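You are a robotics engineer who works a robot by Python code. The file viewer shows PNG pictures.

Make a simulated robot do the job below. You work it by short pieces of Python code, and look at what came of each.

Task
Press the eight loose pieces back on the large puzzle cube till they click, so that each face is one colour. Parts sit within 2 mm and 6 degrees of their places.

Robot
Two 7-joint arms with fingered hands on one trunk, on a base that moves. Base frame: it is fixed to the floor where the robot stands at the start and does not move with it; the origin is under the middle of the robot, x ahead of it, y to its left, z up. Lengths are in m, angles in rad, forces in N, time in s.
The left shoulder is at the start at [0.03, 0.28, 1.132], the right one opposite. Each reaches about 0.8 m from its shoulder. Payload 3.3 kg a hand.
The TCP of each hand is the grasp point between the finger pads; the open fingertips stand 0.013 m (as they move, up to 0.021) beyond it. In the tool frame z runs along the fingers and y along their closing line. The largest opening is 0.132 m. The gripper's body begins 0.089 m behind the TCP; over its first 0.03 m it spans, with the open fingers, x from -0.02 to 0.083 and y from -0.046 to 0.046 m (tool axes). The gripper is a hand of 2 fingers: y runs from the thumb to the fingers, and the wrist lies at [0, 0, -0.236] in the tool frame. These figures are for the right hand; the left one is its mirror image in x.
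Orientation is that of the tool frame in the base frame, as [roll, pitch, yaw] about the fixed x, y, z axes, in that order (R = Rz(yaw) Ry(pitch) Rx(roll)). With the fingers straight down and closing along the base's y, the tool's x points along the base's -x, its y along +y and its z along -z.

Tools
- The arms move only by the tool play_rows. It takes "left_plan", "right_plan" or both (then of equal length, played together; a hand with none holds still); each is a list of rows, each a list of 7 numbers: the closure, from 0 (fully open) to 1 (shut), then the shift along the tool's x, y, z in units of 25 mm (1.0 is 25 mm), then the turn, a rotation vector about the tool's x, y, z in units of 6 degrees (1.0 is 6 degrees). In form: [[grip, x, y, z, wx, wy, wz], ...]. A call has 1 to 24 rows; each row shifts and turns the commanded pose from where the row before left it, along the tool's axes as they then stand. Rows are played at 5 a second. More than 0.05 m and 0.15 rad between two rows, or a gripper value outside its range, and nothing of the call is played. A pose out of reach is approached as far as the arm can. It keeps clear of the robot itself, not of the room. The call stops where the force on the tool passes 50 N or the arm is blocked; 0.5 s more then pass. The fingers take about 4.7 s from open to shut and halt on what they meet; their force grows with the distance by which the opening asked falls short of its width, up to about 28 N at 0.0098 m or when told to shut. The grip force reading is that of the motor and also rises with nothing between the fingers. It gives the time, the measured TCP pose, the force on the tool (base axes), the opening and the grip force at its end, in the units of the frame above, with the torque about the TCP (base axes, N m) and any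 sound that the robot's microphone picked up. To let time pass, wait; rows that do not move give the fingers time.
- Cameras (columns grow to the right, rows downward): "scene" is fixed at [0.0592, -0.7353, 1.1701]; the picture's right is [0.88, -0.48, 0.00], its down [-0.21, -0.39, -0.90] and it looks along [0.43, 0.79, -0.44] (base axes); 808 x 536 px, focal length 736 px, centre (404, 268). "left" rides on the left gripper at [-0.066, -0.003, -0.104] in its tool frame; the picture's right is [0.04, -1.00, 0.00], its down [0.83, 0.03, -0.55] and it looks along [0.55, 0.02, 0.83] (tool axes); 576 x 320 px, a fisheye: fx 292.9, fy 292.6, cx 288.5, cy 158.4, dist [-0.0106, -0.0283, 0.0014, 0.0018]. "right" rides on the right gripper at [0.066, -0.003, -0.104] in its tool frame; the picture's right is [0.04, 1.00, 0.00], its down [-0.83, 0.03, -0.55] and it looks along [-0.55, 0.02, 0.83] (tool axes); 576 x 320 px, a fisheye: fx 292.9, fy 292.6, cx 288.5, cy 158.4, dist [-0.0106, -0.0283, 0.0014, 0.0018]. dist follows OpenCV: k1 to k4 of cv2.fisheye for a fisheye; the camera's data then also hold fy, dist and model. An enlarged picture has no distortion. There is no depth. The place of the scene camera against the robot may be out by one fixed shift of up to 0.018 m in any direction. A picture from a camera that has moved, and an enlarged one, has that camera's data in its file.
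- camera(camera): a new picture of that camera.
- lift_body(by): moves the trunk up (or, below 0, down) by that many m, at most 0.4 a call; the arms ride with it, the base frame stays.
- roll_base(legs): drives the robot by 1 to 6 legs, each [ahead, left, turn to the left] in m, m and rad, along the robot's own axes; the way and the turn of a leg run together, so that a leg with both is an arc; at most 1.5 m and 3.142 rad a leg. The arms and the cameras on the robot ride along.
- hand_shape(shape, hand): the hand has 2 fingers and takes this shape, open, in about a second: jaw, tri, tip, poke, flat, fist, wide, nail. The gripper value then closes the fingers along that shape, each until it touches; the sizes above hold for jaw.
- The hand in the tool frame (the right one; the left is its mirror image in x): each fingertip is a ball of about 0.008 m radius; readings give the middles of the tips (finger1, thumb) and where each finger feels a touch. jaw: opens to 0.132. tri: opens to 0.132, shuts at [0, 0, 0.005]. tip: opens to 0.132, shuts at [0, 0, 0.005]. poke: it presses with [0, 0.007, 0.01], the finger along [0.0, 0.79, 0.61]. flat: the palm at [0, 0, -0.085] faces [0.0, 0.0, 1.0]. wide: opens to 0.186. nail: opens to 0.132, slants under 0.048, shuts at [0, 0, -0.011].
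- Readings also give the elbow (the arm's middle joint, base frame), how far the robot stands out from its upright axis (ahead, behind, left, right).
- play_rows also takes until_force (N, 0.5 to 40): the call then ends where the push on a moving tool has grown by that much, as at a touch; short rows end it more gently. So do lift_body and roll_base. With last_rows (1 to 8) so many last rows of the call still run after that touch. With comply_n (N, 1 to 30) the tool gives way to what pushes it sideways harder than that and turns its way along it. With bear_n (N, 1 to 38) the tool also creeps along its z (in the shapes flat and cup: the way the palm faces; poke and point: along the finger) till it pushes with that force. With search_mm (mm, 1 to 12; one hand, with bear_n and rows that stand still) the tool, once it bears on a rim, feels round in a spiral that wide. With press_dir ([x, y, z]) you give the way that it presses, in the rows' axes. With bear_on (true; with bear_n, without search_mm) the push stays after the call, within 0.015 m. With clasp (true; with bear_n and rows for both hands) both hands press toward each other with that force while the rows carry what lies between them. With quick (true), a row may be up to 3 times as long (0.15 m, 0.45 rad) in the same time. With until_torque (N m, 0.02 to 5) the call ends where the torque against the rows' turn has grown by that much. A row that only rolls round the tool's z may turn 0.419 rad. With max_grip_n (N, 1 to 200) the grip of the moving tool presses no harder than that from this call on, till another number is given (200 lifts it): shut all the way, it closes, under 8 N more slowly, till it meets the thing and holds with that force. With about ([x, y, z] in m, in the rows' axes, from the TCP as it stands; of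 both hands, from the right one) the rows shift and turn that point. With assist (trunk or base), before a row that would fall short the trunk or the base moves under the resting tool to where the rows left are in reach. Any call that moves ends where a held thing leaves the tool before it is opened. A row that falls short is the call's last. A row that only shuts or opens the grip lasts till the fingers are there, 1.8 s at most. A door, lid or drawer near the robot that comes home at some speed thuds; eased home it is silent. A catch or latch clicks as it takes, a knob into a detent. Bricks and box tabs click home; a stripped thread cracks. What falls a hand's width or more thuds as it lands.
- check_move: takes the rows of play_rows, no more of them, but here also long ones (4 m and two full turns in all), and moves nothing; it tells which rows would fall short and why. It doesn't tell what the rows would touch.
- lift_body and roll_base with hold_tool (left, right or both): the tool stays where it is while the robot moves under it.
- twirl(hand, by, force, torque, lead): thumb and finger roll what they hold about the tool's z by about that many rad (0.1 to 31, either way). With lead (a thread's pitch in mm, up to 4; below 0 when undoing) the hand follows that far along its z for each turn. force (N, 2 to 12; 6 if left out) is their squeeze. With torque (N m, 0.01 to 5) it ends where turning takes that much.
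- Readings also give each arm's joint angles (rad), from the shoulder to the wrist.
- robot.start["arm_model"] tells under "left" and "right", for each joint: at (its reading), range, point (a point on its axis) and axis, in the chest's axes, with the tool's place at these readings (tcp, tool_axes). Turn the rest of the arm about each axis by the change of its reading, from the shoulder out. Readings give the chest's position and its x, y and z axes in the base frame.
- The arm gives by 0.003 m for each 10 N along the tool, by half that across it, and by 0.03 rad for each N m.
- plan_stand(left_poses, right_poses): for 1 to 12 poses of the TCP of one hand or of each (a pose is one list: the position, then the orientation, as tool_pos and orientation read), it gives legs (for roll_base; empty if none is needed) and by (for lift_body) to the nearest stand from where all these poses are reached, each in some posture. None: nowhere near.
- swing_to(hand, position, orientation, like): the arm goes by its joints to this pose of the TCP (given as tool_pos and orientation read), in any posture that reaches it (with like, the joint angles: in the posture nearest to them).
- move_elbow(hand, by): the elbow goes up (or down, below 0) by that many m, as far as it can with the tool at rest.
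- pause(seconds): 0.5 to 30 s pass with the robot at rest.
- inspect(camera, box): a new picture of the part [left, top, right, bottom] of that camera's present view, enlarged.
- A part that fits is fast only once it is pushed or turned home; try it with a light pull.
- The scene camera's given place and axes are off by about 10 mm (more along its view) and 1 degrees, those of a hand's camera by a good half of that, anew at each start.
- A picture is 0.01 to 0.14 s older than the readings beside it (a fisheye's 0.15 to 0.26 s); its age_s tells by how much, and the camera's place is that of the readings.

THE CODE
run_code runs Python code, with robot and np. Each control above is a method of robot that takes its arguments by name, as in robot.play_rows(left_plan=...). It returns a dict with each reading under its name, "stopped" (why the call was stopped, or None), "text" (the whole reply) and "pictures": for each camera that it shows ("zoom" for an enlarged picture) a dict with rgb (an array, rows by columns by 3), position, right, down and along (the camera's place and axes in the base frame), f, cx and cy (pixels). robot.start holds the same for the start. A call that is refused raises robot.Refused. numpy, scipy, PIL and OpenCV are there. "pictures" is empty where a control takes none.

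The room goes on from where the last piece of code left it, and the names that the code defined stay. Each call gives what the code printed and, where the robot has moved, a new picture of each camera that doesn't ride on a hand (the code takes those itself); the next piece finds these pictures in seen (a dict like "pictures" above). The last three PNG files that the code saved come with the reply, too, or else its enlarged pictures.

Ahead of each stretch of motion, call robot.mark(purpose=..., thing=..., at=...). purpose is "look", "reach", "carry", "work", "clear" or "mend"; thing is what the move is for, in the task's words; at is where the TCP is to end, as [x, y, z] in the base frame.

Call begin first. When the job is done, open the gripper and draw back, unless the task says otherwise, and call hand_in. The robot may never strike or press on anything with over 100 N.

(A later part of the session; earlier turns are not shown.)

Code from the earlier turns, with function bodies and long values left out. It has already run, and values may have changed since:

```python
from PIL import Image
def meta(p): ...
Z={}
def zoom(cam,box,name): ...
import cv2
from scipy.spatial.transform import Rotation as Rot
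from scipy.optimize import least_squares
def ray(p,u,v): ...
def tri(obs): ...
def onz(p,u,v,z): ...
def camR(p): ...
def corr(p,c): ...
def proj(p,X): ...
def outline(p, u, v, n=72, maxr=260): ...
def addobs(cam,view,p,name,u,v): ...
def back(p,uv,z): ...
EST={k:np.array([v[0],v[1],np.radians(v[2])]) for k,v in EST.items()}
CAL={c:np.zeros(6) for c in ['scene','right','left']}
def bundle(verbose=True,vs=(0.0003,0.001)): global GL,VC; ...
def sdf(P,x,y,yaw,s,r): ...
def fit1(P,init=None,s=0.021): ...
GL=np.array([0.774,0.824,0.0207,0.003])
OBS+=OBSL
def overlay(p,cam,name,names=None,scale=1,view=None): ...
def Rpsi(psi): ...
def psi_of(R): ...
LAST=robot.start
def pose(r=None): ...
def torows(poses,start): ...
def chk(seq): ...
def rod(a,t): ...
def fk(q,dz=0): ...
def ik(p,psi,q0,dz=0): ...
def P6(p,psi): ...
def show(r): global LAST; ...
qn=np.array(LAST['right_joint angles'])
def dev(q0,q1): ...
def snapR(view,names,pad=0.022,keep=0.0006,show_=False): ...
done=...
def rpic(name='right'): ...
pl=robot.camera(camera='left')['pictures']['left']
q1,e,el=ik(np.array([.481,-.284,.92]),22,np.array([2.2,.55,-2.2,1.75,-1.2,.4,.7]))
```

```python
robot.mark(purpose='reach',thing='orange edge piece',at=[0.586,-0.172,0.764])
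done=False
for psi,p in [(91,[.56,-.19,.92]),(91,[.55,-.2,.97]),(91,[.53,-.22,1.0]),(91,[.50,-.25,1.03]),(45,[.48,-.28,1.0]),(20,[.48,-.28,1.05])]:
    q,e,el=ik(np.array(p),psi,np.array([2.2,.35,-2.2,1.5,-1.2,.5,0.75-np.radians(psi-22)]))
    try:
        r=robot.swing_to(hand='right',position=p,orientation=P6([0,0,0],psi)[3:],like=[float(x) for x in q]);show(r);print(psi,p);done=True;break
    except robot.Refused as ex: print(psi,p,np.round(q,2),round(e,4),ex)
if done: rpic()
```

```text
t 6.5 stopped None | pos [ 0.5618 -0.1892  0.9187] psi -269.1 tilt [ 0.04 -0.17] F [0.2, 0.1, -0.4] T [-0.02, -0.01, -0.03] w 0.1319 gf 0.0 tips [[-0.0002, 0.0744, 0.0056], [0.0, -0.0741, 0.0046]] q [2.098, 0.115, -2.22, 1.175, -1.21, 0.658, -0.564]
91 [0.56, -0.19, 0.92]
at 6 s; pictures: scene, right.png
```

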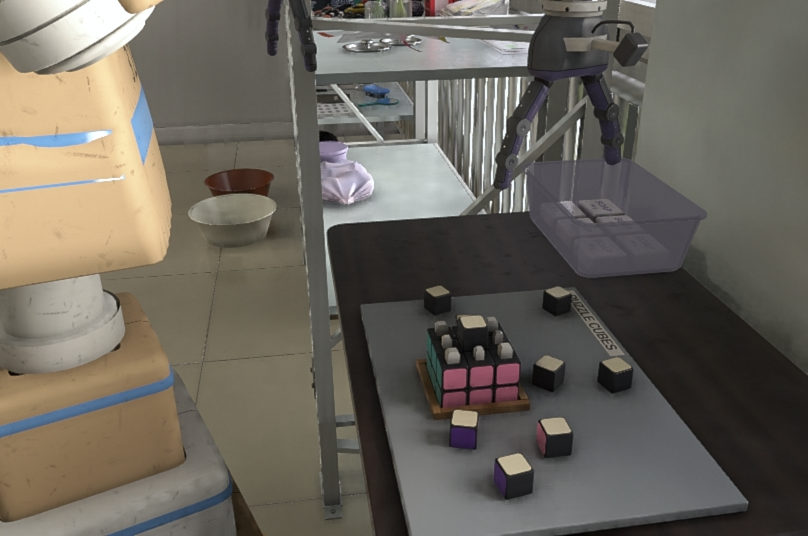

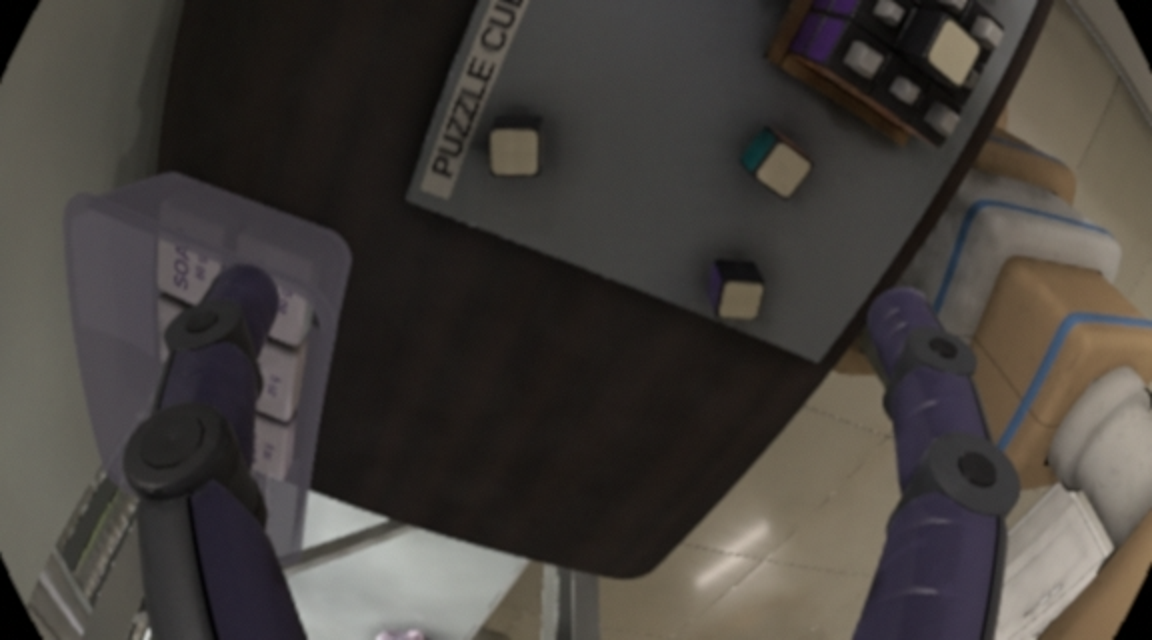

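```python
_=snapR('r2v',list('FGHT'))
bundle(vs=(0.0006,0.002))
zoom('scene',[480,60,640,200],'fs')
zoom('right',[90,115,160,185],'ft');zoom('right',[415,125,485,195],'ff')
print(LAST['text'])
```

```text
F d(mm) [-0.72 -2.81] dyaw 0.2 s 20.97 72 
G d(mm) [-0.49 -3.61] dyaw -0.3 s 20.96 72 
H d(mm) [-0.87 -3.03] dyaw -0.2 s 20.94 72 
T d(mm) [-0.33 -3.16] dyaw -0.2 s 20.92 72 
GL [0.7631 0.8129 0.0212 0.0033] [0.0031 0.003  0.0001 0.0001] cost 70.06656899521961 20
A [ 0.3639 -0.3863] 79.1 [0.97 1.19]
B [ 0.3625 -0.3168] 50.8 [0.8  0.97]
C [ 0.4241 -0.365 ] 69.5 [0.99 1.14]
D [ 0.4832 -0.2851] 22.1 [0.97 0.97]
E [ 0.5376 -0.3201] 84.8 [1.19 1.14]
F [ 0.5882 -0.1723] 1.7 [1.27 1.03]
G [ 0.4687 -0.1002] 1.0 [0.86 0.83]
H [ 0.4609 -0.174 ] 62.4 [0.81 0.77]
T [ 0.4136 -0.2517] 69.6 [0.72 0.82]
scene [ 0.0084  0.0129 -0.0046  0.0102  0.0056  0.0109] [0.0023 0.0027 0.003  0.0006 0.0031 0.0016]
right [-0.0005  0.0013  0.0039  0.0104 -0.0001 -0.0013] [0.0012 0.0017 0.0024 0.0013 0.0023 0.0031]
left [ 0.0024  0.0024 -0.0051  0.0031  0.0009 -0.0021] [0.0022 0.0024 0.0027 0.0043 0.0037 0.0036]
l0 [ 0.0001  0.0001 -0.0001  0.0003  0.0001 -0.0002]
r0 [ 0.0006 -0.     -0.0003 -0.0001 -0.      0.0003]
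r1v [-0.0006 -0.0003  0.0006  0.0019  0.0003 -0.0015]
r2v [-0.      0.0003 -0.0002 -0.0006 -0.0002  0.0011]
[('s0', 'A', 0.04), ('s0', 'B', 0.07), ('s0', 'C', 0.1), ('s0', 'D', 0.12), ('s0', 'E', 0.07), ('s0', 'G', 0.14), ('s0', 'F', 0.15), ('s0', 'T', 0.07), ('r0', 'A', 0.05), ('r0', 'B', 0.06), ('r0', 'C', 0.03), ('r0', 'D', 0.08), ('r0', 'F', 0.19), ('r0', 'H', 0.1), ('r0', 'T', 0.04), ('r0', 'E', 0.26), ('l0', 'G', 0.04), ('l0', 'H', 0.04), ('r1v', 'A', 0.03), ('r1v', 'B', 0.06), ('r1v', 'C', 0.09), ('r1v', 'D', 0.06), ('r1v', 'E', 0.03), ('r1v', 'F', 0.05), ('r1v', 'G', 0.02), ('r1v', 'H', 0.05), ('r1v', 'T', 0.04), ('r2v', 'F', 0.07), ('r2v', 'G', 0.06), ('r2v', 'H', 0.05), ('r2v', 'T', 0.03)]
fs {'position': array([ 0.0592, -0.7353,  1.1701]), 'right': array([ 0.876 , -0.4823,  0.    ]), 'down': array([-0.2134, -0.3876, -0.8968]), 'along': array([ 0.4326,  0.7856, -0.4424]), 'f': 2819.1, 'cx': -193.3, 'cy': 796.3, 'age_s': 0.115} (536, 808, 3)
ft {'position': array([ 0.5636, -0.2545,  1.0221]), 'right': array([-0.9983, -0.0585, -0.0015]), 'down': array([-0.0496,  0.8329,  0.5512]), 'along': array([-0.031 ,  0.5504, -0.8343]), 'f': 1620.6, 'cx': 1339.1, 'cy': 345.1, 'age_s': 0.159} (576, 576, 3)
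ff {'position': array([ 0.5636, -0.2545,  1.0221]), 'right': array([-0.9983, -0.0585, -0.0015]), 'down': array([-0.0496,  0.8329,  0.5512]), 'along': array([-0.031 ,  0.5504, -0.8343]), 'f': 1650.7, 'cx': -763.9, 'cy': 276.8, 'age_s': 0.159} (576, 576, 3)
t: 6.5
left_tool_pos: [0.4555, 0.282, 0.9741]
left_orientation: [-3.142, -0.003, -3.142]
left_contact_force: [0.0, 0.3, -0.4]
left_torque: [0.01, 0.01, -0.01]
left_grip_width: 0.1318
left_grip_force: 0.1
left_shape: jaw
left_fingertips: [[0.0002, 0.074, 0.0048], [-0.0007, -0.0747, 0.0042]]
left_joint angles: [2.274, 0.628, -1.939, 1.84, -1.475, 0.508, -2.005]
left_elbow: [0.3029, 0.4296, 1.2755]
right_tool_pos: [0.5618, -0.1892, 0.9187]
right_orientation: [-3.141, -0.003, -1.555]
right_contact_force: [0.2, 0.1, -0.4]
right_torque: [-0.02, -0.01, -0.03]
right_grip_width: 0.1319
right_grip_force: 0.0
right_shape: jaw
right_fingertips: [[-0.0002, 0.0744, 0.0056], [0.0, -0.0741, 0.0046]]
right_joint angles: [2.098, 0.115, -2.22, 1.175, -1.21, 0.658, -0.564]
right_elbow: [0.3695, -0.2917, 1.2479]
trunk travel left (down, up): [-0.413, 0.347]
robot x, y, heading: [0.072, 0.0004, 0.002]
stands out: [0.576, 0.283, 0.5, 0.366]
chest position: [0.085, 0.0001, 1.132]
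chest axes: [[0.9987, -0.0001, -0.0508], [0.0, 1.0, -0.0006], [0.0508, 0.0006, 0.9987]]
at 6 s; pictures: fs.png, ft.png, ff.png
```

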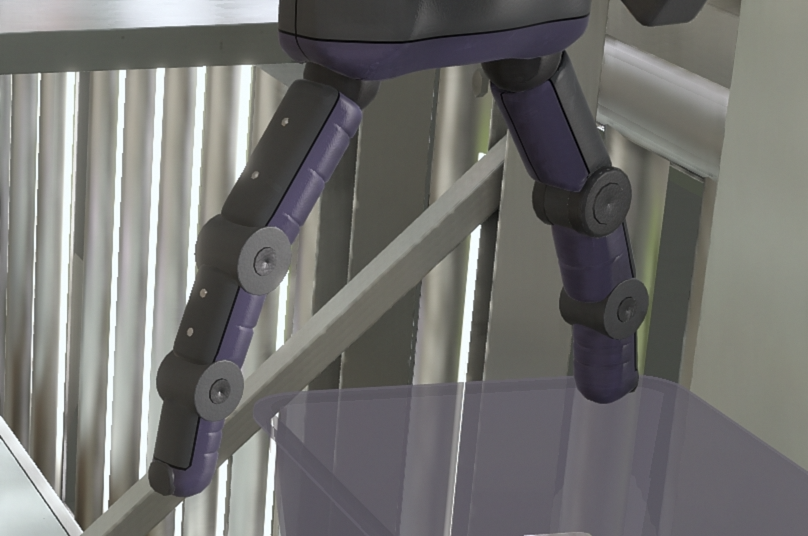

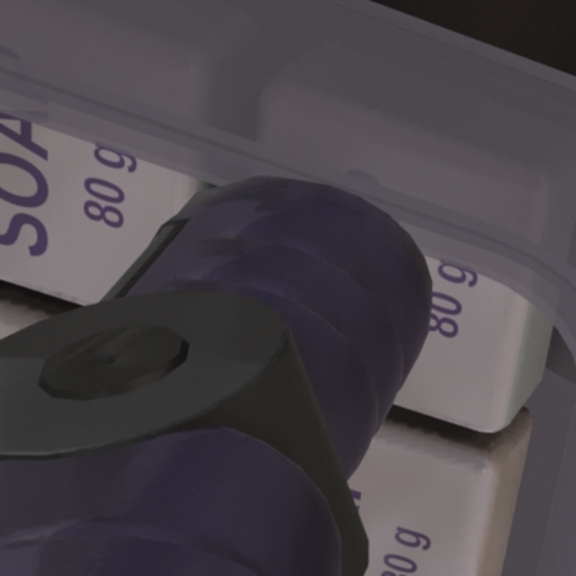

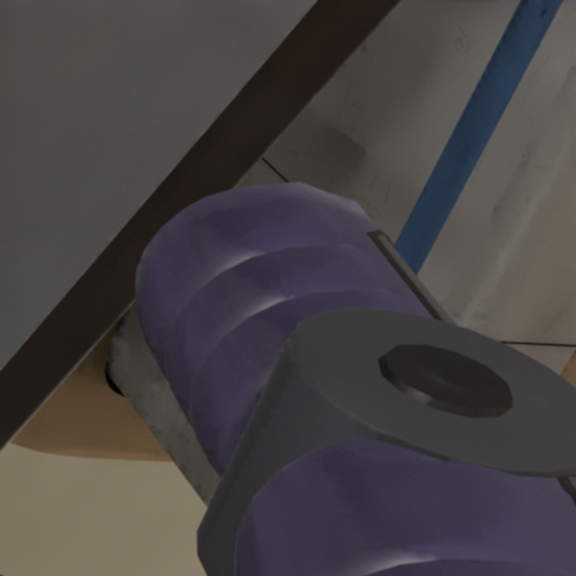

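```python
def G(w): return float(np.clip(1-w/0.132,0,1))
PSI=91.0
def cur():
    p,R=pose();a=psi_of(R);a+=360*round((PSI-a)/360);return p,a
def play(poses,start=None,**kw):
    # poses: list of (grip,pos,psi)
    global PSI
    rows=torows([(g,p,Rpsi(a) if np.isscalar(a) else a) for g,p,a in poses],start or pose())
    r=robot.play_rows(right_plan=rows,**kw)
    if np.isscalar(poses[-1][2]): PSI=poses[-1][2]
    return show(r)
def ease(n,ramp=3):
    w=np.minimum(1,np.minimum(np.arange(n)+.6,np.arange(n)[::-1]+.5)/ramp);return np.cumsum(w)/w.sum()
def line(p1,psi1,n,g,frm=None):
    p0,a0=frm or cur();return [(g,p0+(np.array(p1)-p0)*s,a0+(psi1-a0)*s) for s in ease(n)]
x,y,_=EST['F']
p0,a0=cur();p1=np.array([x,y,0.788]);S=ease(15)
play([(G(0.038),np.r_[(p0+(p1-p0)*(1-(1-s)**2))[:2],p0[2]+(p1[2]-p0[2])*s],a0+(91.7-a0)*s) for s in S])
rpic()
def szoom(c,half,name):
    q=corr(robot.start['pictures']['scene'],CAL['scene']);u,v=proj(q,np.array(c))[0]
    r=robot.inspect(camera='scene',box=[int(u-half*1.5),int(v-half),int(u+half*1.5),int(v+half)]);z=r['pictures']['zoom'];Image.fromarray(z['rgb']).save(name+'.png');Z[name]=z;return z
szoom([x,y,0.79],55,'sz')
```

```text
t 10.5 stopped None | pos [ 0.5856 -0.1729  0.7898] psi -268.1 tilt [-0.05  0.4 ] F [-0.8, 0.0, 0.7] T [-0.01, -0.01, -0.02] w 0.0379 gf 0.0 tips [[-0.0004, 0.0271, 0.0052], [-0.0002, -0.028, 0.0055]] q [1.74, -0.007, -2.232, 0.834, -1.121, 0.524, -0.679]
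   >> right joints allow a turn about the tool's z of: [4.189, -2.618]
at 11 s; pictures: scene, right.png, sz.png
```

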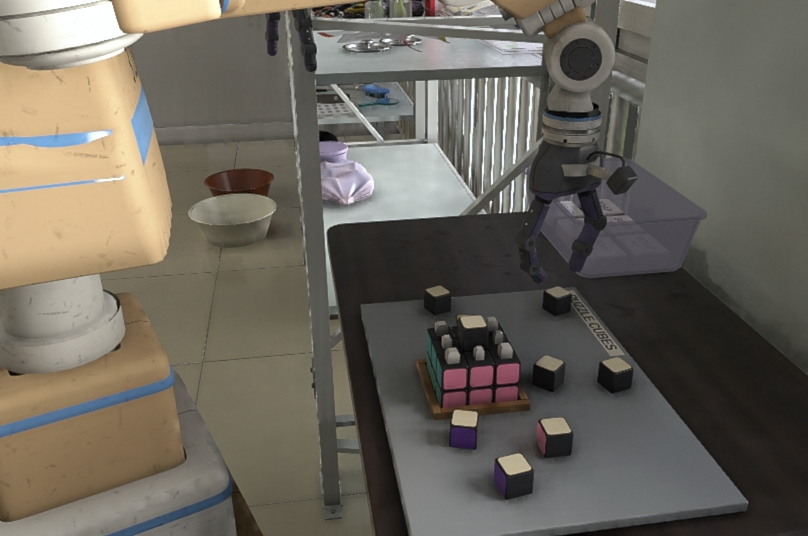

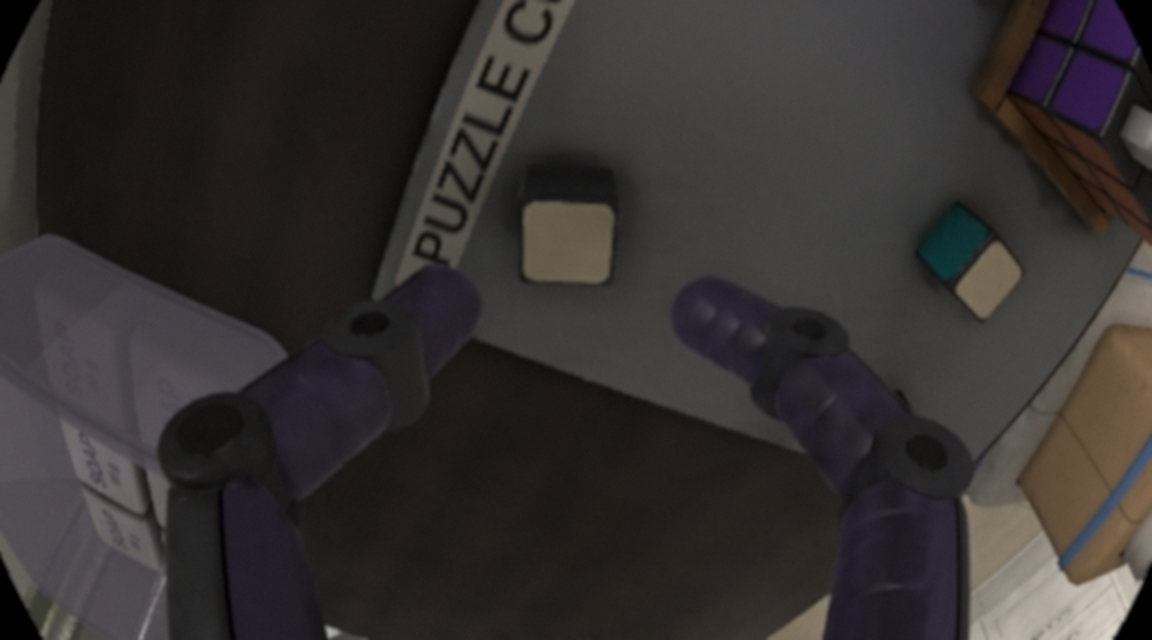

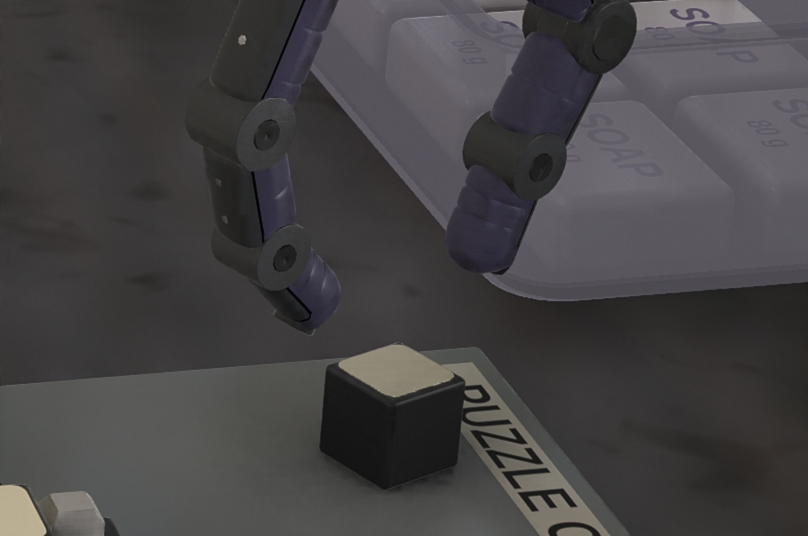

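```python
CMD=(np.array([0.5864,-0.1731,0.7893]),Rpsi(91.8))
_=snapR('r3v',list('FH'))
bundle(vs=(0.0006,0.002))
p,R=pose();pr=Z['r3v'];q=corr(pr,CAL['right'])
def tool_on_x(q,u,v,x):
    o,d=ray(q,u,v);o=R.inv().apply(o-p);d=R.inv().apply(d);return o+d*(x-o[0])/d[0]
for uv,x_ in [((370,322),.0105),((810,328),.0105),((207,432),.0125),((927,452),.0125)]: print(np.round(tool_on_x(q,uv[0]/2,uv[1]/2,x_),4))
qs=corr(Z['sz'],CAL['scene'])
for a,b in [((370,322),(541,167)),((810,328),(285,259)),((207,432),(612,38)),((927,452),(266,134))]:
    X,e=tri([(q,a[0]/2,a[1]/2),(qs,*b)]);print('joint',np.round(R.inv().apply(X-p),4),e)
def balls(z,cam,name):
    p,R=pose();q=corr(z,CAL[cam]);im=z['rgb'].copy();im=np.clip(im.astype(float)*1.6,0,255).astype(np.uint8)
    for t in LAST['right_fingertips']:
        c=p+R.apply(t);d=c-q['position'];d/=np.linalg.norm(d);e1=np.cross(d,[0,0,1.]);e1/=np.linalg.norm(e1);e2=np.cross(d,e1)
        for a in np.linspace(0,6.28,40):
            u,v=proj(q,c+0.008*(np.cos(a)*e1+np.sin(a)*e2))[0];cv2.circle(im,(int(u),int(v)),1,(255,255,0),-1)
    Image.fromarray(im).save(name+'.png')
z=szoom([x,y,0.775],35,'sz2');balls(z,'scene','b1')
z=robot.inspect(camera='right',box=[180,70,400,230])['pictures']['zoom'];balls(z,'right','b2')
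def wire(im,q,c,yaw,w,z0,z1,col=(255,255,0),w1=None,sc=1):
    w1=w1 or w;Rz=Rot.from_euler('z',yaw).as_matrix();sq=np.array([[1,1,0],[1,-1,0],[-1,-1,0],[-1,1,0.]])/2
    A=proj(q,sq*w@Rz.T+[c[0],c[1],z0])*sc;B=proj(q,sq*w1@Rz.T+[c[0],c[1],z1])*sc
    L=lambda a,b:cv2.line(im,tuple(np.round((a-.5)*16).astype(int).tolist()),tuple(np.round((b-.5)*16).astype(int).tolist()),col,1,cv2.LINE_AA,4)
    for i in range(4): L(A[i],A[i-1]);L(B[i],B[i-1]);L(A[i],B[i])
PITCH=0.025
def slot(iu,iv):
    a=EST['T'][2];v=np.array([np.cos(a),np.sin(a)]);u=np.array([v[1],-v[0]]);return EST['T'][:2]+PITCH*(iu*u+iv*v)
im=cv2.resize(Z['s_cube']['rgb'],None,fx=2,fy=2,interpolation=cv2.INTER_CUBIC);q=corr(Z['s_cube'],CAL['scene']);zt=GL[1];a=EST['T'][2]
wire(im,q,slot(0,0),a,.025,zt-.025,zt,sc=2)
for iu,w in [(-1,.011),(0,.008),(1,.011)]:
    wire(im,q,slot(iu,-1),a,.025,zt-.05,zt-.025,sc=2);wire(im,q,slot(iu,-1),a,w,zt-.025,zt-.017,(255,0,0),sc=2);wire(im,q,slot(iu,-1),a,w,zt-.017,zt-.0125,(255,0,0),w-.004,sc=2)
Image.fromarray(im[80:900,340:1300]).save('w.png')
```

```text
F d(mm) [-0.86 -0.85] dyaw -0.1 s 21.26 72 
H d(mm) [-2.61 -0.55] dyaw -0.2 s 21.44 72 
GL [0.7642 0.8139 0.0211 0.0033] [0.0029 0.0029 0.0001 0.0001] cost 75.2933966238093 22
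A [ 0.364  -0.3861] 79.1 [0.92 0.85]
B [ 0.3626 -0.3168] 50.8 [0.73 0.72]
C [ 0.424  -0.3649] 69.5 [0.89 0.83]
D [ 0.4829 -0.2853] 22.1 [0.77 0.77]
E [ 0.5371 -0.3202] 84.8 [0.93 0.92]
F [ 0.5875 -0.1729] 1.6 [0.88 0.93]
G [ 0.4685 -0.1011] 0.9 [0.64 0.67]
H [ 0.4607 -0.1746] 62.4 [0.6  0.64]
T [ 0.4136 -0.252 ] 69.5 [0.6  0.64]
scene [ 0.0085  0.0122 -0.0028  0.01    0.0059  0.011 ] [0.0023 0.0026 0.0022 0.0006 0.0031 0.0016]
right [-0.0002  0.0014  0.0043  0.0103 -0.001  -0.0019] [0.0009 0.0017 0.0024 0.0012 0.0022 0.003 ]
left [ 0.0047  0.0026 -0.0051  0.0031  0.0005 -0.002 ] [0.0017 0.0024 0.0027 0.0043 0.0037 0.0036]
l0 [ 0.0001  0.0001 -0.0001  0.0003  0.0001 -0.0002]
r0 [ 0.0006  0.     -0.0002 -0.0002  0.0002  0.0008]
r1v [-0.0006 -0.0004  0.0006  0.0019  0.0006 -0.001 ]
r2v [ 0.0002  0.0001 -0.0009  0.0001  0.0008  0.0018]
r3v [-0.0002  0.0002  0.0006 -0.0007 -0.0017 -0.0017]
[('s0', 'A', 0.05), ('s0', 'B', 0.07), ('s0', 'C', 0.1), ('s0', 'D', 0.12), ('s0', 'E', 0.07), ('s0', 'G', 0.14), ('s0', 'F', 0.16), ('s0', 'T', 0.07), ('r0', 'A', 0.04), ('r0', 'B', 0.05), ('r0', 'C', 0.02), ('r0', 'D', 0.09), ('r0', 'F', 0.19), ('r0', 'H', 0.1), ('r0', 'T', 0.04), ('r0', 'E', 0.26), ('l0', 'G', 0.04), ('l0', 'H', 0.04), ('r1v', 'A', 0.03), ('r1v', 'B', 0.05), ('r1v', 'C', 0.09), ('r1v', 'D', 0.05), ('r1v', 'E', 0.03), ('r1v', 'F', 0.05), ('r1v', 'G', 0.02), ('r1v', 'H', 0.04), ('r1v', 'T', 0.04), ('r2v', 'F', 0.07), ('r2v', 'G', 0.06), ('r2v', 'H', 0.04), ('r2v', 'T', 0.04), ('r3v', 'F', 0.06), ('r3v', 'H', 0.07)]
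[ 0.0105 -0.0334 -0.0253]
[ 0.0105  0.0402 -0.0225]
[ 0.0125 -0.0482 -0.0555]
[ 0.0125  0.0471 -0.055 ]
joint [ 0.0085 -0.0343 -0.0228] [0.0003, 0.0003]
joint [ 0.0076  0.0426 -0.0182] [0.0001, 0.0001]
joint [ 0.0086 -0.0519 -0.0518] [0.0001, 0.0001]
joint [ 0.008   0.0514 -0.0511] [0.0002, 0.0002]
at 11 s; pictures: b1.png, b2.png, w.png
```

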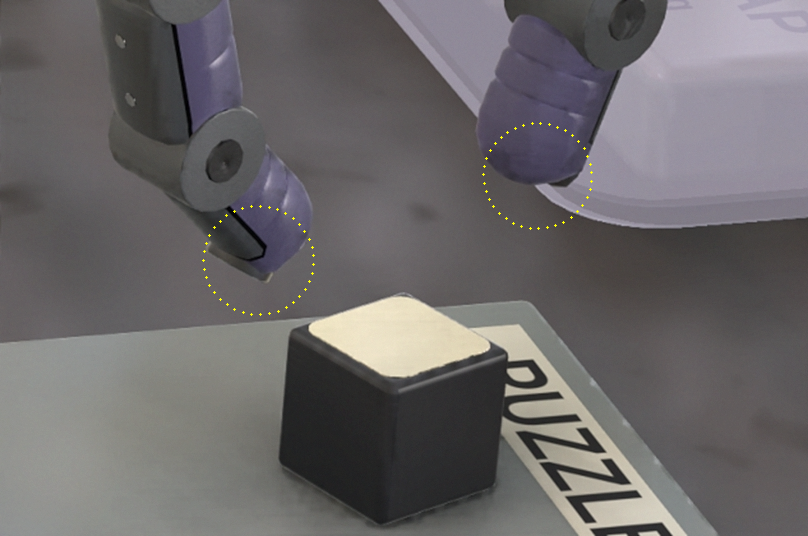

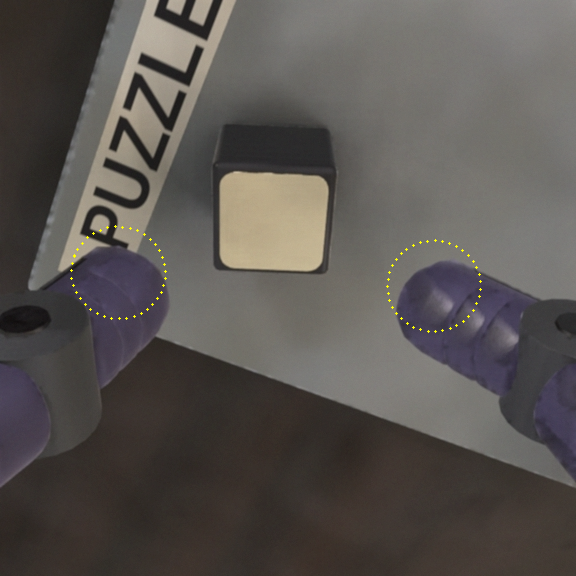

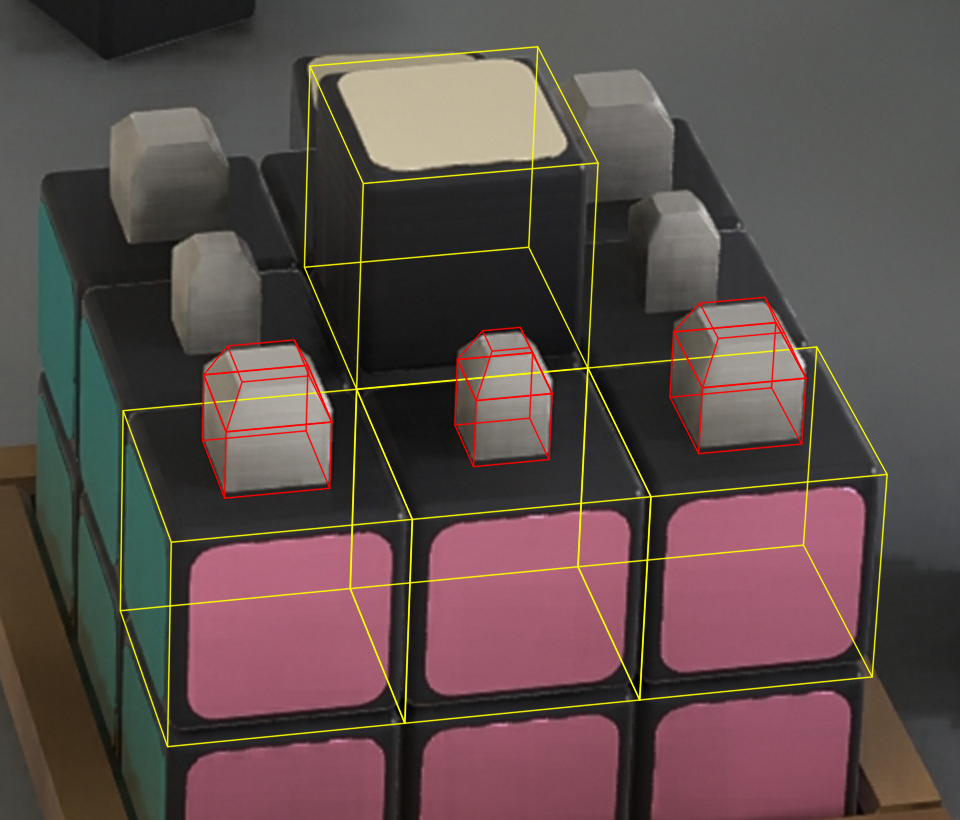

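```python
p,R=pose();tp=[p+R.apply(t) for t in LAST['right_fingertips']]
PTS=[dict(cam='right',p=meta(z),X=tp[0],uv=(447,311),s=0.0007),dict(cam='right',p=meta(z),X=tp[1],uv=(119,296),s=0.0007),
     dict(cam='scene',p=meta(Z['sz2']),X=tp[0],uv=(260,224),s=0.002),dict(cam='scene',p=meta(Z['sz2']),X=tp[1],uv=(532,134),s=0.002)]
ZT=None
def bundle(verbose=True,vs=(0.0006,0.002)):
    global GL,VC
    names=list(EST);cams=list(CAL)
    views=sorted({o['view'] for o in OBS if o['cam']!='scene'})
    x0=np.concatenate([GL]+[EST[n] for n in names]+[CAL[c] for c in cams]+[VC.get(v,np.zeros(6)) for v in views])
    for o in OBS:
        if 'R' not in o:
            p=o['p'];uv=o['uv'];o['R']=camR(p);o['d']=np.c_[(uv[:,0]-p['cx'])/p['f'],(uv[:,1]-p['cy'])/p['f'],np.ones(len(uv))]
    def unpack(x):
        g=x[:4];i=4;E={n:x[i+3*j:i+3*j+3] for j,n in enumerate(names)};i+=3*len(names)
        C={c:x[i+6*j:i+6*j+6] for j,c in enumerate(cams)};i+=6*len(cams)
        V={v:x[i+6*j:i+6*j+6] for j,v in enumerate(views)};return g,E,C,V
    def res(x,parts=False):
        g,E,C,V=unpack(x);R=[]
        for o in OBS:
            c=C[o['cam']]+V.get(o['view'],0);pos=o['p']['position']+o['R']@c[:3];d=o['d']@(o['R']@cv2.Rodrigues(c[3:])[0]).T
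            P=pos+d*(((g[1] if o['name'][0]=='T' else g[0])-pos[2])/d[:,2])[:,None]
            d=sdf(P,*E[o['name']],g[2],g[3])
            if parts: R.append(d)
            else:
                e=d/0.0002;R.append(0.4*np.sign(e)*np.sqrt(np.log1p(e**2)))
        if parts: return R
        for c in cams:
            k=1 if c=='scene' else .55
            R.append(C[c][:3]/(0.007*k));R.append(C[c][3:]/(0.011*k))
        for v in views: R.append(V[v][:3]/vs[0]);R.append(V[v][3:]/vs[1])
        for t in PTS:
            o,d=ray(corr(t['p'],C[t['cam']]),*t['uv']);R.append(np.cross(d,t['X']-o)/t['s'])
        if ZT: R.append([(g[1]-ZT)/0.0004])
        return np.concatenate(R)
    s=least_squares(res,x0,x_scale=0.001,max_nfev=40)
    g,E,C,V=unpack(s.x);GL=g;EST.update(E);CAL.update(C);VC=V
    sd=np.sqrt(np.diag(np.linalg.pinv(s.jac.T@s.jac)));sg,sE,sC,_=unpack(sd)
    if verbose:
        print('GL',np.round(g,4),np.round(sg,4),'cost',s.cost,s.nfev)
        for n in names: print(n,np.round(E[n][:2],4),round(np.degrees(E[n][2]),1),np.round(sE[n][:2]*1000,2))
        for c in cams: print(c,np.round(C[c],4),np.round(sC[c],4))
        for v in views[-4:]: print(v,np.round(V[v],4))
bundle()
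balls(Z['sz2'],'scene','b1');balls(z,'right','b2')
```

```text
GL [0.7577 0.8074 0.0212 0.0033] [0.0011 0.001  0.0001 0.0001] cost 56.56092501043983 12
A [ 0.3637 -0.3871] 79.0 [0.74 0.61]
B [ 0.3624 -0.3176] 50.7 [0.59 0.54]
C [ 0.4239 -0.3659] 69.4 [0.7  0.58]
D [ 0.4831 -0.2863] 22.0 [0.58 0.56]
E [ 0.5374 -0.3213] 84.7 [0.7  0.66]
F [ 0.5883 -0.1737] 1.6 [0.61 0.73]
G [ 0.469  -0.1015] 0.8 [0.51 0.61]
H [ 0.4611 -0.1752] 62.3 [0.46 0.54]
T [ 0.4136 -0.2527] 69.4 [0.48 0.49]
scene [ 0.0076  0.018  -0.0023  0.01    0.0076  0.0115] [0.0019 0.001  0.0016 0.0007 0.0025 0.0013]
right [-0.001  -0.0026  0.0086  0.0104 -0.0018 -0.0005] [0.0005 0.0005 0.0011 0.0013 0.002  0.0026]
left [ 0.0037 -0.0004 -0.0025  0.0035 -0.0017 -0.002 ] [0.0015 0.0022 0.0025 0.0045 0.0035 0.0035]
r0 [ 0.0006  0.0002 -0.0003 -0.0008  0.0004  0.001 ]
r1v [-0.0005 -0.0001  0.0005  0.0011  0.0003 -0.001 ]
r2v [ 0.0004  0.0002 -0.0009  0.0005  0.0012  0.0018]
r3v [-0.0001  0.      0.0008 -0.0002 -0.0015 -0.0018]
at 11 s; pictures: b1.png, b2.png
```

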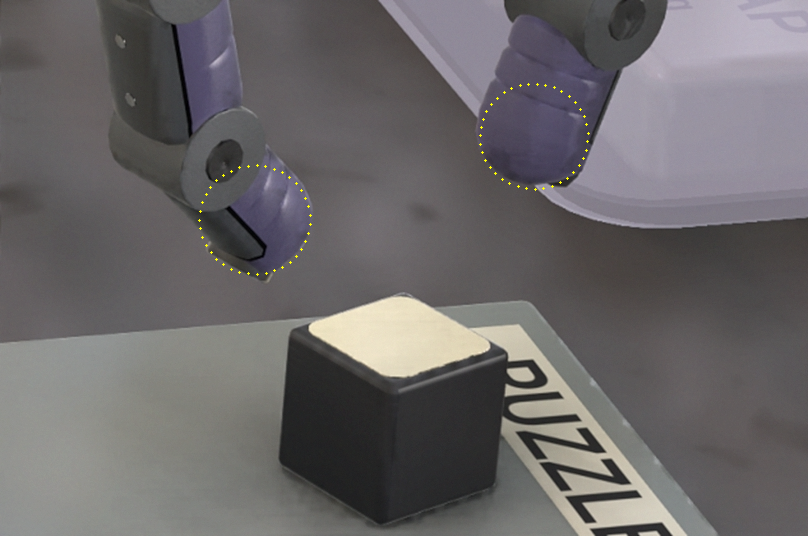

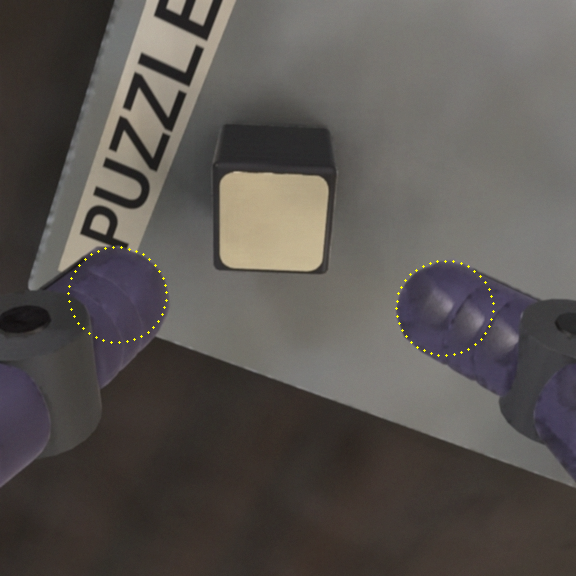

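```python
def play(poses,rel='cmd',**kw):
    global PSI,CMD
    st=CMD if rel=='cmd' else pose()
    rows=torows([(g,p,Rpsi(a) if np.isscalar(a) else a) for g,p,a in poses],st)
    r=robot.play_rows(right_plan=rows,**kw)
    p,R=CMD
    for w in rows: p=p+R.apply(np.array(w[1:4])*0.025);R=R*Rot.from_rotvec(np.radians(np.array(w[4:])*6))
    CMD=(p,R)
    if np.isscalar(poses[-1][2]): PSI=poses[-1][2]
    show(r)
    if r['stopped'] or 'bear_n' in kw: CMD=pose()
    print('   cmd-meas mm',np.round((CMD[0]-pose()[0])*1000,1),'deg',np.round(np.degrees((CMD[1]*pose()[1].inv()).as_rotvec()),2))
    return r
x,y,_=EST['F'];GO=G(0.038);GC=G(0.013)
tgt=np.array([x-0.0003,y,0.7586])
play(line(tgt,91.6,5,GO)+[(GO,tgt,91.6),(GC,tgt,91.6)],rel='meas')
szoom([x,y,0.76],35,'sz');z=robot.inspect(camera='right',box=[200,80,380,220])['pictures']['zoom'];Image.fromarray(z['rgb']).save('rz.png')
```

```text
t 13.0 stopped None | pos [ 0.5888 -0.1741  0.758 ] psi -268.5 tilt [-0.19 -0.52] F [-0.1, 0.5, -0.5] T [-0.01, 0.0, 0.02] w 0.0202 gf 20.5 tips [[0.0001, 0.0178, 0.005], [-0.0006, -0.0177, 0.0044]] q [1.656, -0.063, -2.297, 0.717, -1.075, 0.548, -0.689]
   >> right_mean force: [0.28, -0.03, 0.17]
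   >> right_touch: [[-0.0002, 0.0136, 0.0057], [-0.0002, -0.0113, 0.0042]]
   >> right joints allow a turn about the tool's z of: [4.014, -2.618]
   cmd-meas mm [ 0.  -0.   0.1] deg [ 0.12 -0.24 -0.01]
at 13 s; pictures: scene, sz.png, rz.png
```

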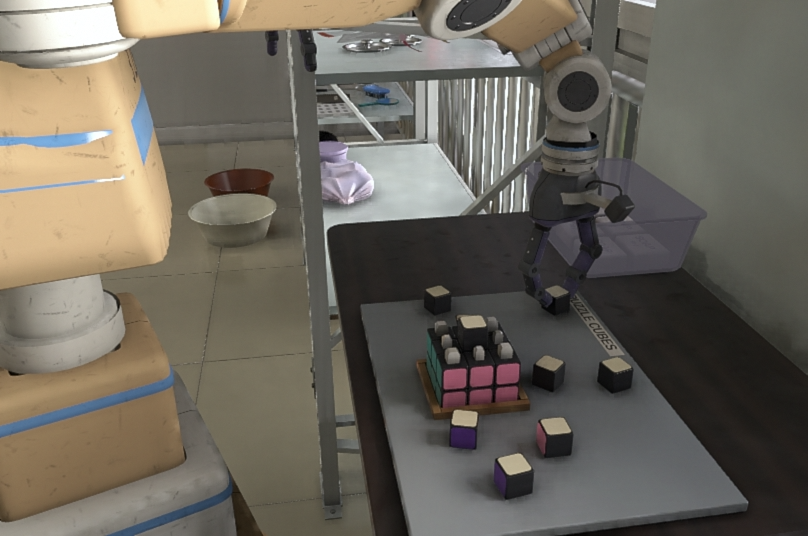

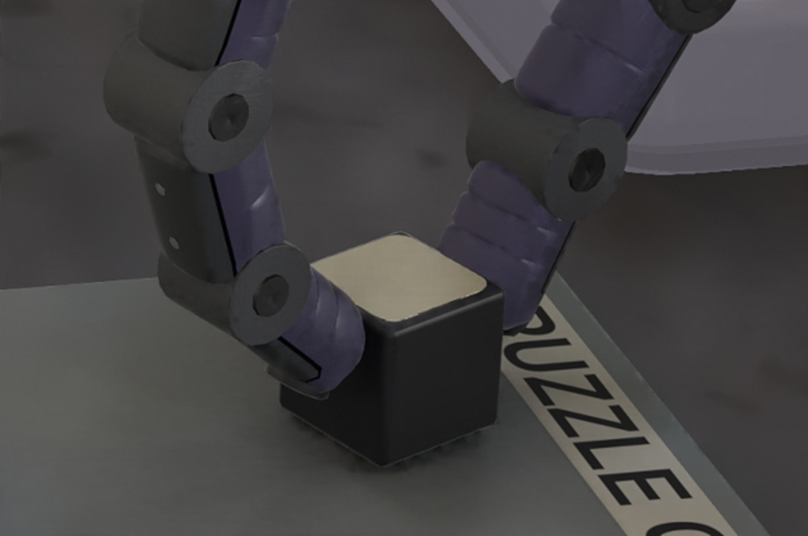

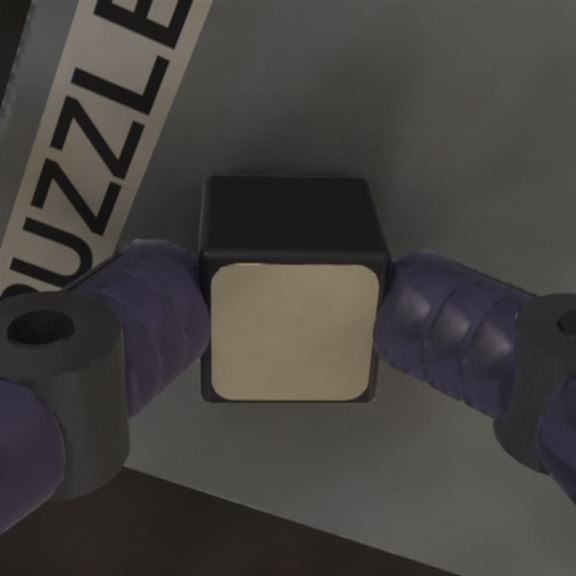

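```python
def bez(P,n=200):
    P=np.array(P,float);t=np.linspace(0,1,n)[:,None];from math import comb
    k=len(P)-1;return sum(comb(k,i)*t**i*(1-t)**(k-i)*P[i] for i in range(k+1))
def along(C,S):
    L=np.r_[0,np.cumsum(np.linalg.norm(np.diff(C,axis=0),axis=1))];L/=L[-1]
    return np.array([[np.interp(s,L,C[:,k]) for k in range(3)] for s in S])
def cmdpsi():
    a=psi_of(CMD[1]);return a+360*round((PSI-a)/360)
def arc(p1,psi1,n,g,h0,h1,t0=0.1,t1=1.0):
    p0=CMD[0];a0=cmdpsi();p1=np.array(p1,float)
    C=bez([p0,[p0[0],p0[1],h0],[p0[0],p0[1],h0],[p1[0],p1[1],h1],p1]);S=ease(n);P=along(C,S)
    i0=int(round(t0*n));i1=int(round(t1*n));A=np.r_[np.zeros(i0),ease(i1-i0,1.5),np.ones(n-i1)]
    return [(g,P[i],a0+(psi1-a0)*A[i]) for i in range(n)]
def rzoom(c,half=45):
    p,R=pose();q=corr(robot.camera(camera='right')['pictures']['right'],CAL['right']);u,v=proj(q,np.array(c))[0]
    return robot.inspect(camera='right',box=[int(max(0,u-half)),int(max(0,v-half)),int(min(576,u+half)),int(min(320,v+half))])['pictures']['zoom']
def plane_res(q,uv,x):
    Rm=(Rot.from_rotvec([x[3],x[4],0])*Rot.from_euler('z',x[5])).as_matrix()
    d=np.c_[(uv[:,0]-q['cx'])/q['f'],(uv[:,1]-q['cy'])/q['f'],np.ones(len(uv))]@camR(q).T@Rm;o=(q['position']-x[:3])@Rm
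    P=o+d*(-o[2]/d[:,2])[:,None];return sdf(P,0,0,0,GL[2],GL[3])
def rob(d,s=0.00015):
    e=d/s;return 0.5*np.sign(e)*np.sqrt(np.log1p(e**2))
NV=[10]
def measure(c=None,yaw=None,target=None,useT=True,use=('right','scene'),addT=True):
    p,R=pose()
    if c is None: c=p+[0,0,-0.0003]
    c=np.array(c,float)
    if yaw is None: yaw=np.radians(cur()[1])
    zr=rzoom(c,48);zs=szoom(c-[0,0,0.012],45,'sz');cs=[]
    Tx=np.r_[EST['T'][:2],GL[1],0,0,EST['T'][2]];oT=None
    if useT:
        try:
            zT=rzoom(Tx[:3],48);oT=outline(zT,*proj(corr(zT,CAL['right']),Tx[:3])[0])
            P=back(corr(zT,CAL['right']),oT,GL[1]);xt=fit1(P);k=np.abs(sdf(P,*xt))<0.0005
            print(' T seen d(mm)',np.round((xt[:2]-Tx[:2])*1000,2),'s %.2f'%(xt[3]*1000),k.sum())
            if k.sum()<45 or abs(xt[3]-GL[2])>0.0008: oT=None
            else:
                oT=oT[k]
                if addT: NV[0]+=1;OBS.append(dict(cam='right',view='v%d'%NV[0],p=meta(zT),name='T',uv=oT))
        except Exception as ex: print(' T not seen',ex);oT=None
    o_r=outline(zr,*proj(corr(zr,CAL['right']),c)[0]);o_s=outline(zs,*proj(corr(zs,CAL['scene']),c)[0]);qs=corr(zs,CAL['scene'])
    def res(x,parts=False):
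        v=x[6:];R_=[plane_res(corr(zr,CAL['right']+v),o_r,x[:6])*('right' in use),plane_res(qs,o_s,x[:6])*('scene' in use)]
        if oT is not None: R_.append(plane_res(corr(zT,CAL['right']+v),oT,Tx))
        if parts: return R_
        return np.concatenate([rob(d) for d in R_]+[v[:3]/0.0006,v[3:]/0.002,x[3:5]/0.1,(x[:3]-c)/0.01])
    x0=np.r_[c,0,0,yaw,np.zeros(6)]
    s=least_squares(res,x0,x_scale=[.001]*3+[.05]*3+[.001]*6,max_nfev=80);x=s.x
    print(' piece top',np.round(x[:3],4),'tilt',np.round(np.degrees(x[3:5]),1),'yaw %.1f'%np.degrees(x[5]),'inl',[(int((np.abs(d)<.0003).sum()),len(d)) for d in res(x,True)],'view mm',np.round(x[6:9]*1000,1))
    print(' in tool mm',np.round(R.inv().apply(x[:3]-p)*1000,1),'above cube top mm %.1f'%((x[2]-GL[1])*1000))
    Rm=Rot.from_rotvec([x[3],x[4],0])*Rot.from_euler('z',x[5]);bot=x[:3]+Rm.apply([0,0,-0.025])
    if target is not None:
        a=EST['T'][2];UV=np.array([[np.sin(a),-np.cos(a)],[np.cos(a),np.sin(a)]])
        print(' off (u,v) mm: top',np.round(UV@(x[:2]-slot(*target))*1000,2),'bottom',np.round(UV@(bot[:2]-slot(*target))*1000,2),'dyaw %.1f'%((np.degrees(x[5]-a)+45)%90-45))
    return x[:6]
tg=np.r_[slot(0,1),0.837]
robot.mark(purpose='carry',thing='orange edge piece',at=[*map(float,tg[:2]),0.812])
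pl_=arc(tg,69.4,12,GC,0.83,0.86)
play(pl_)
rpic();X=measure(target=(0,1))
```

```text
t 16.4 stopped None | pos [ 0.4227 -0.2296  0.8372] psi 69.8 tilt [-0.18 -0.06] F [0.7, 0.3, -0.5] T [0.0, 0.0, -0.02] w 0.0201 gf 20.9 tips [[0.0001, 0.0178, 0.005], [-0.0006, -0.0177, 0.0044]] q [1.96, 0.545, -2.002, 2.046, -1.218, 0.15, 0.248]
   >> right_touch: [[-0.0002, 0.0124, 0.0036], [0.0002, -0.0111, 0.0048]]
   >> right joints allow a turn about the tool's z of: [2.793, -3.316]
   cmd-meas mm [-0.3  0.3 -0.2] deg [ 0.06 -0.18 -0.36]
 T seen d(mm) [2.18 0.6 ] s 20.79 72
 piece top [ 0.4198 -0.2301  0.8382] tilt [-0.1 -2. ] yaw 69.7 inl [(72, 72), (69, 72), (72, 72)] view mm [ 1.4 -0.5 -2.4]
 in tool mm [ 1.5  2.5 -0.9] above cube top mm 30.7
 off (u,v) mm: top [-2.15 -1.68] bottom [-1.34 -1.42] dyaw 0.3
at 16 s; pictures: scene, right.png, sz.png
```

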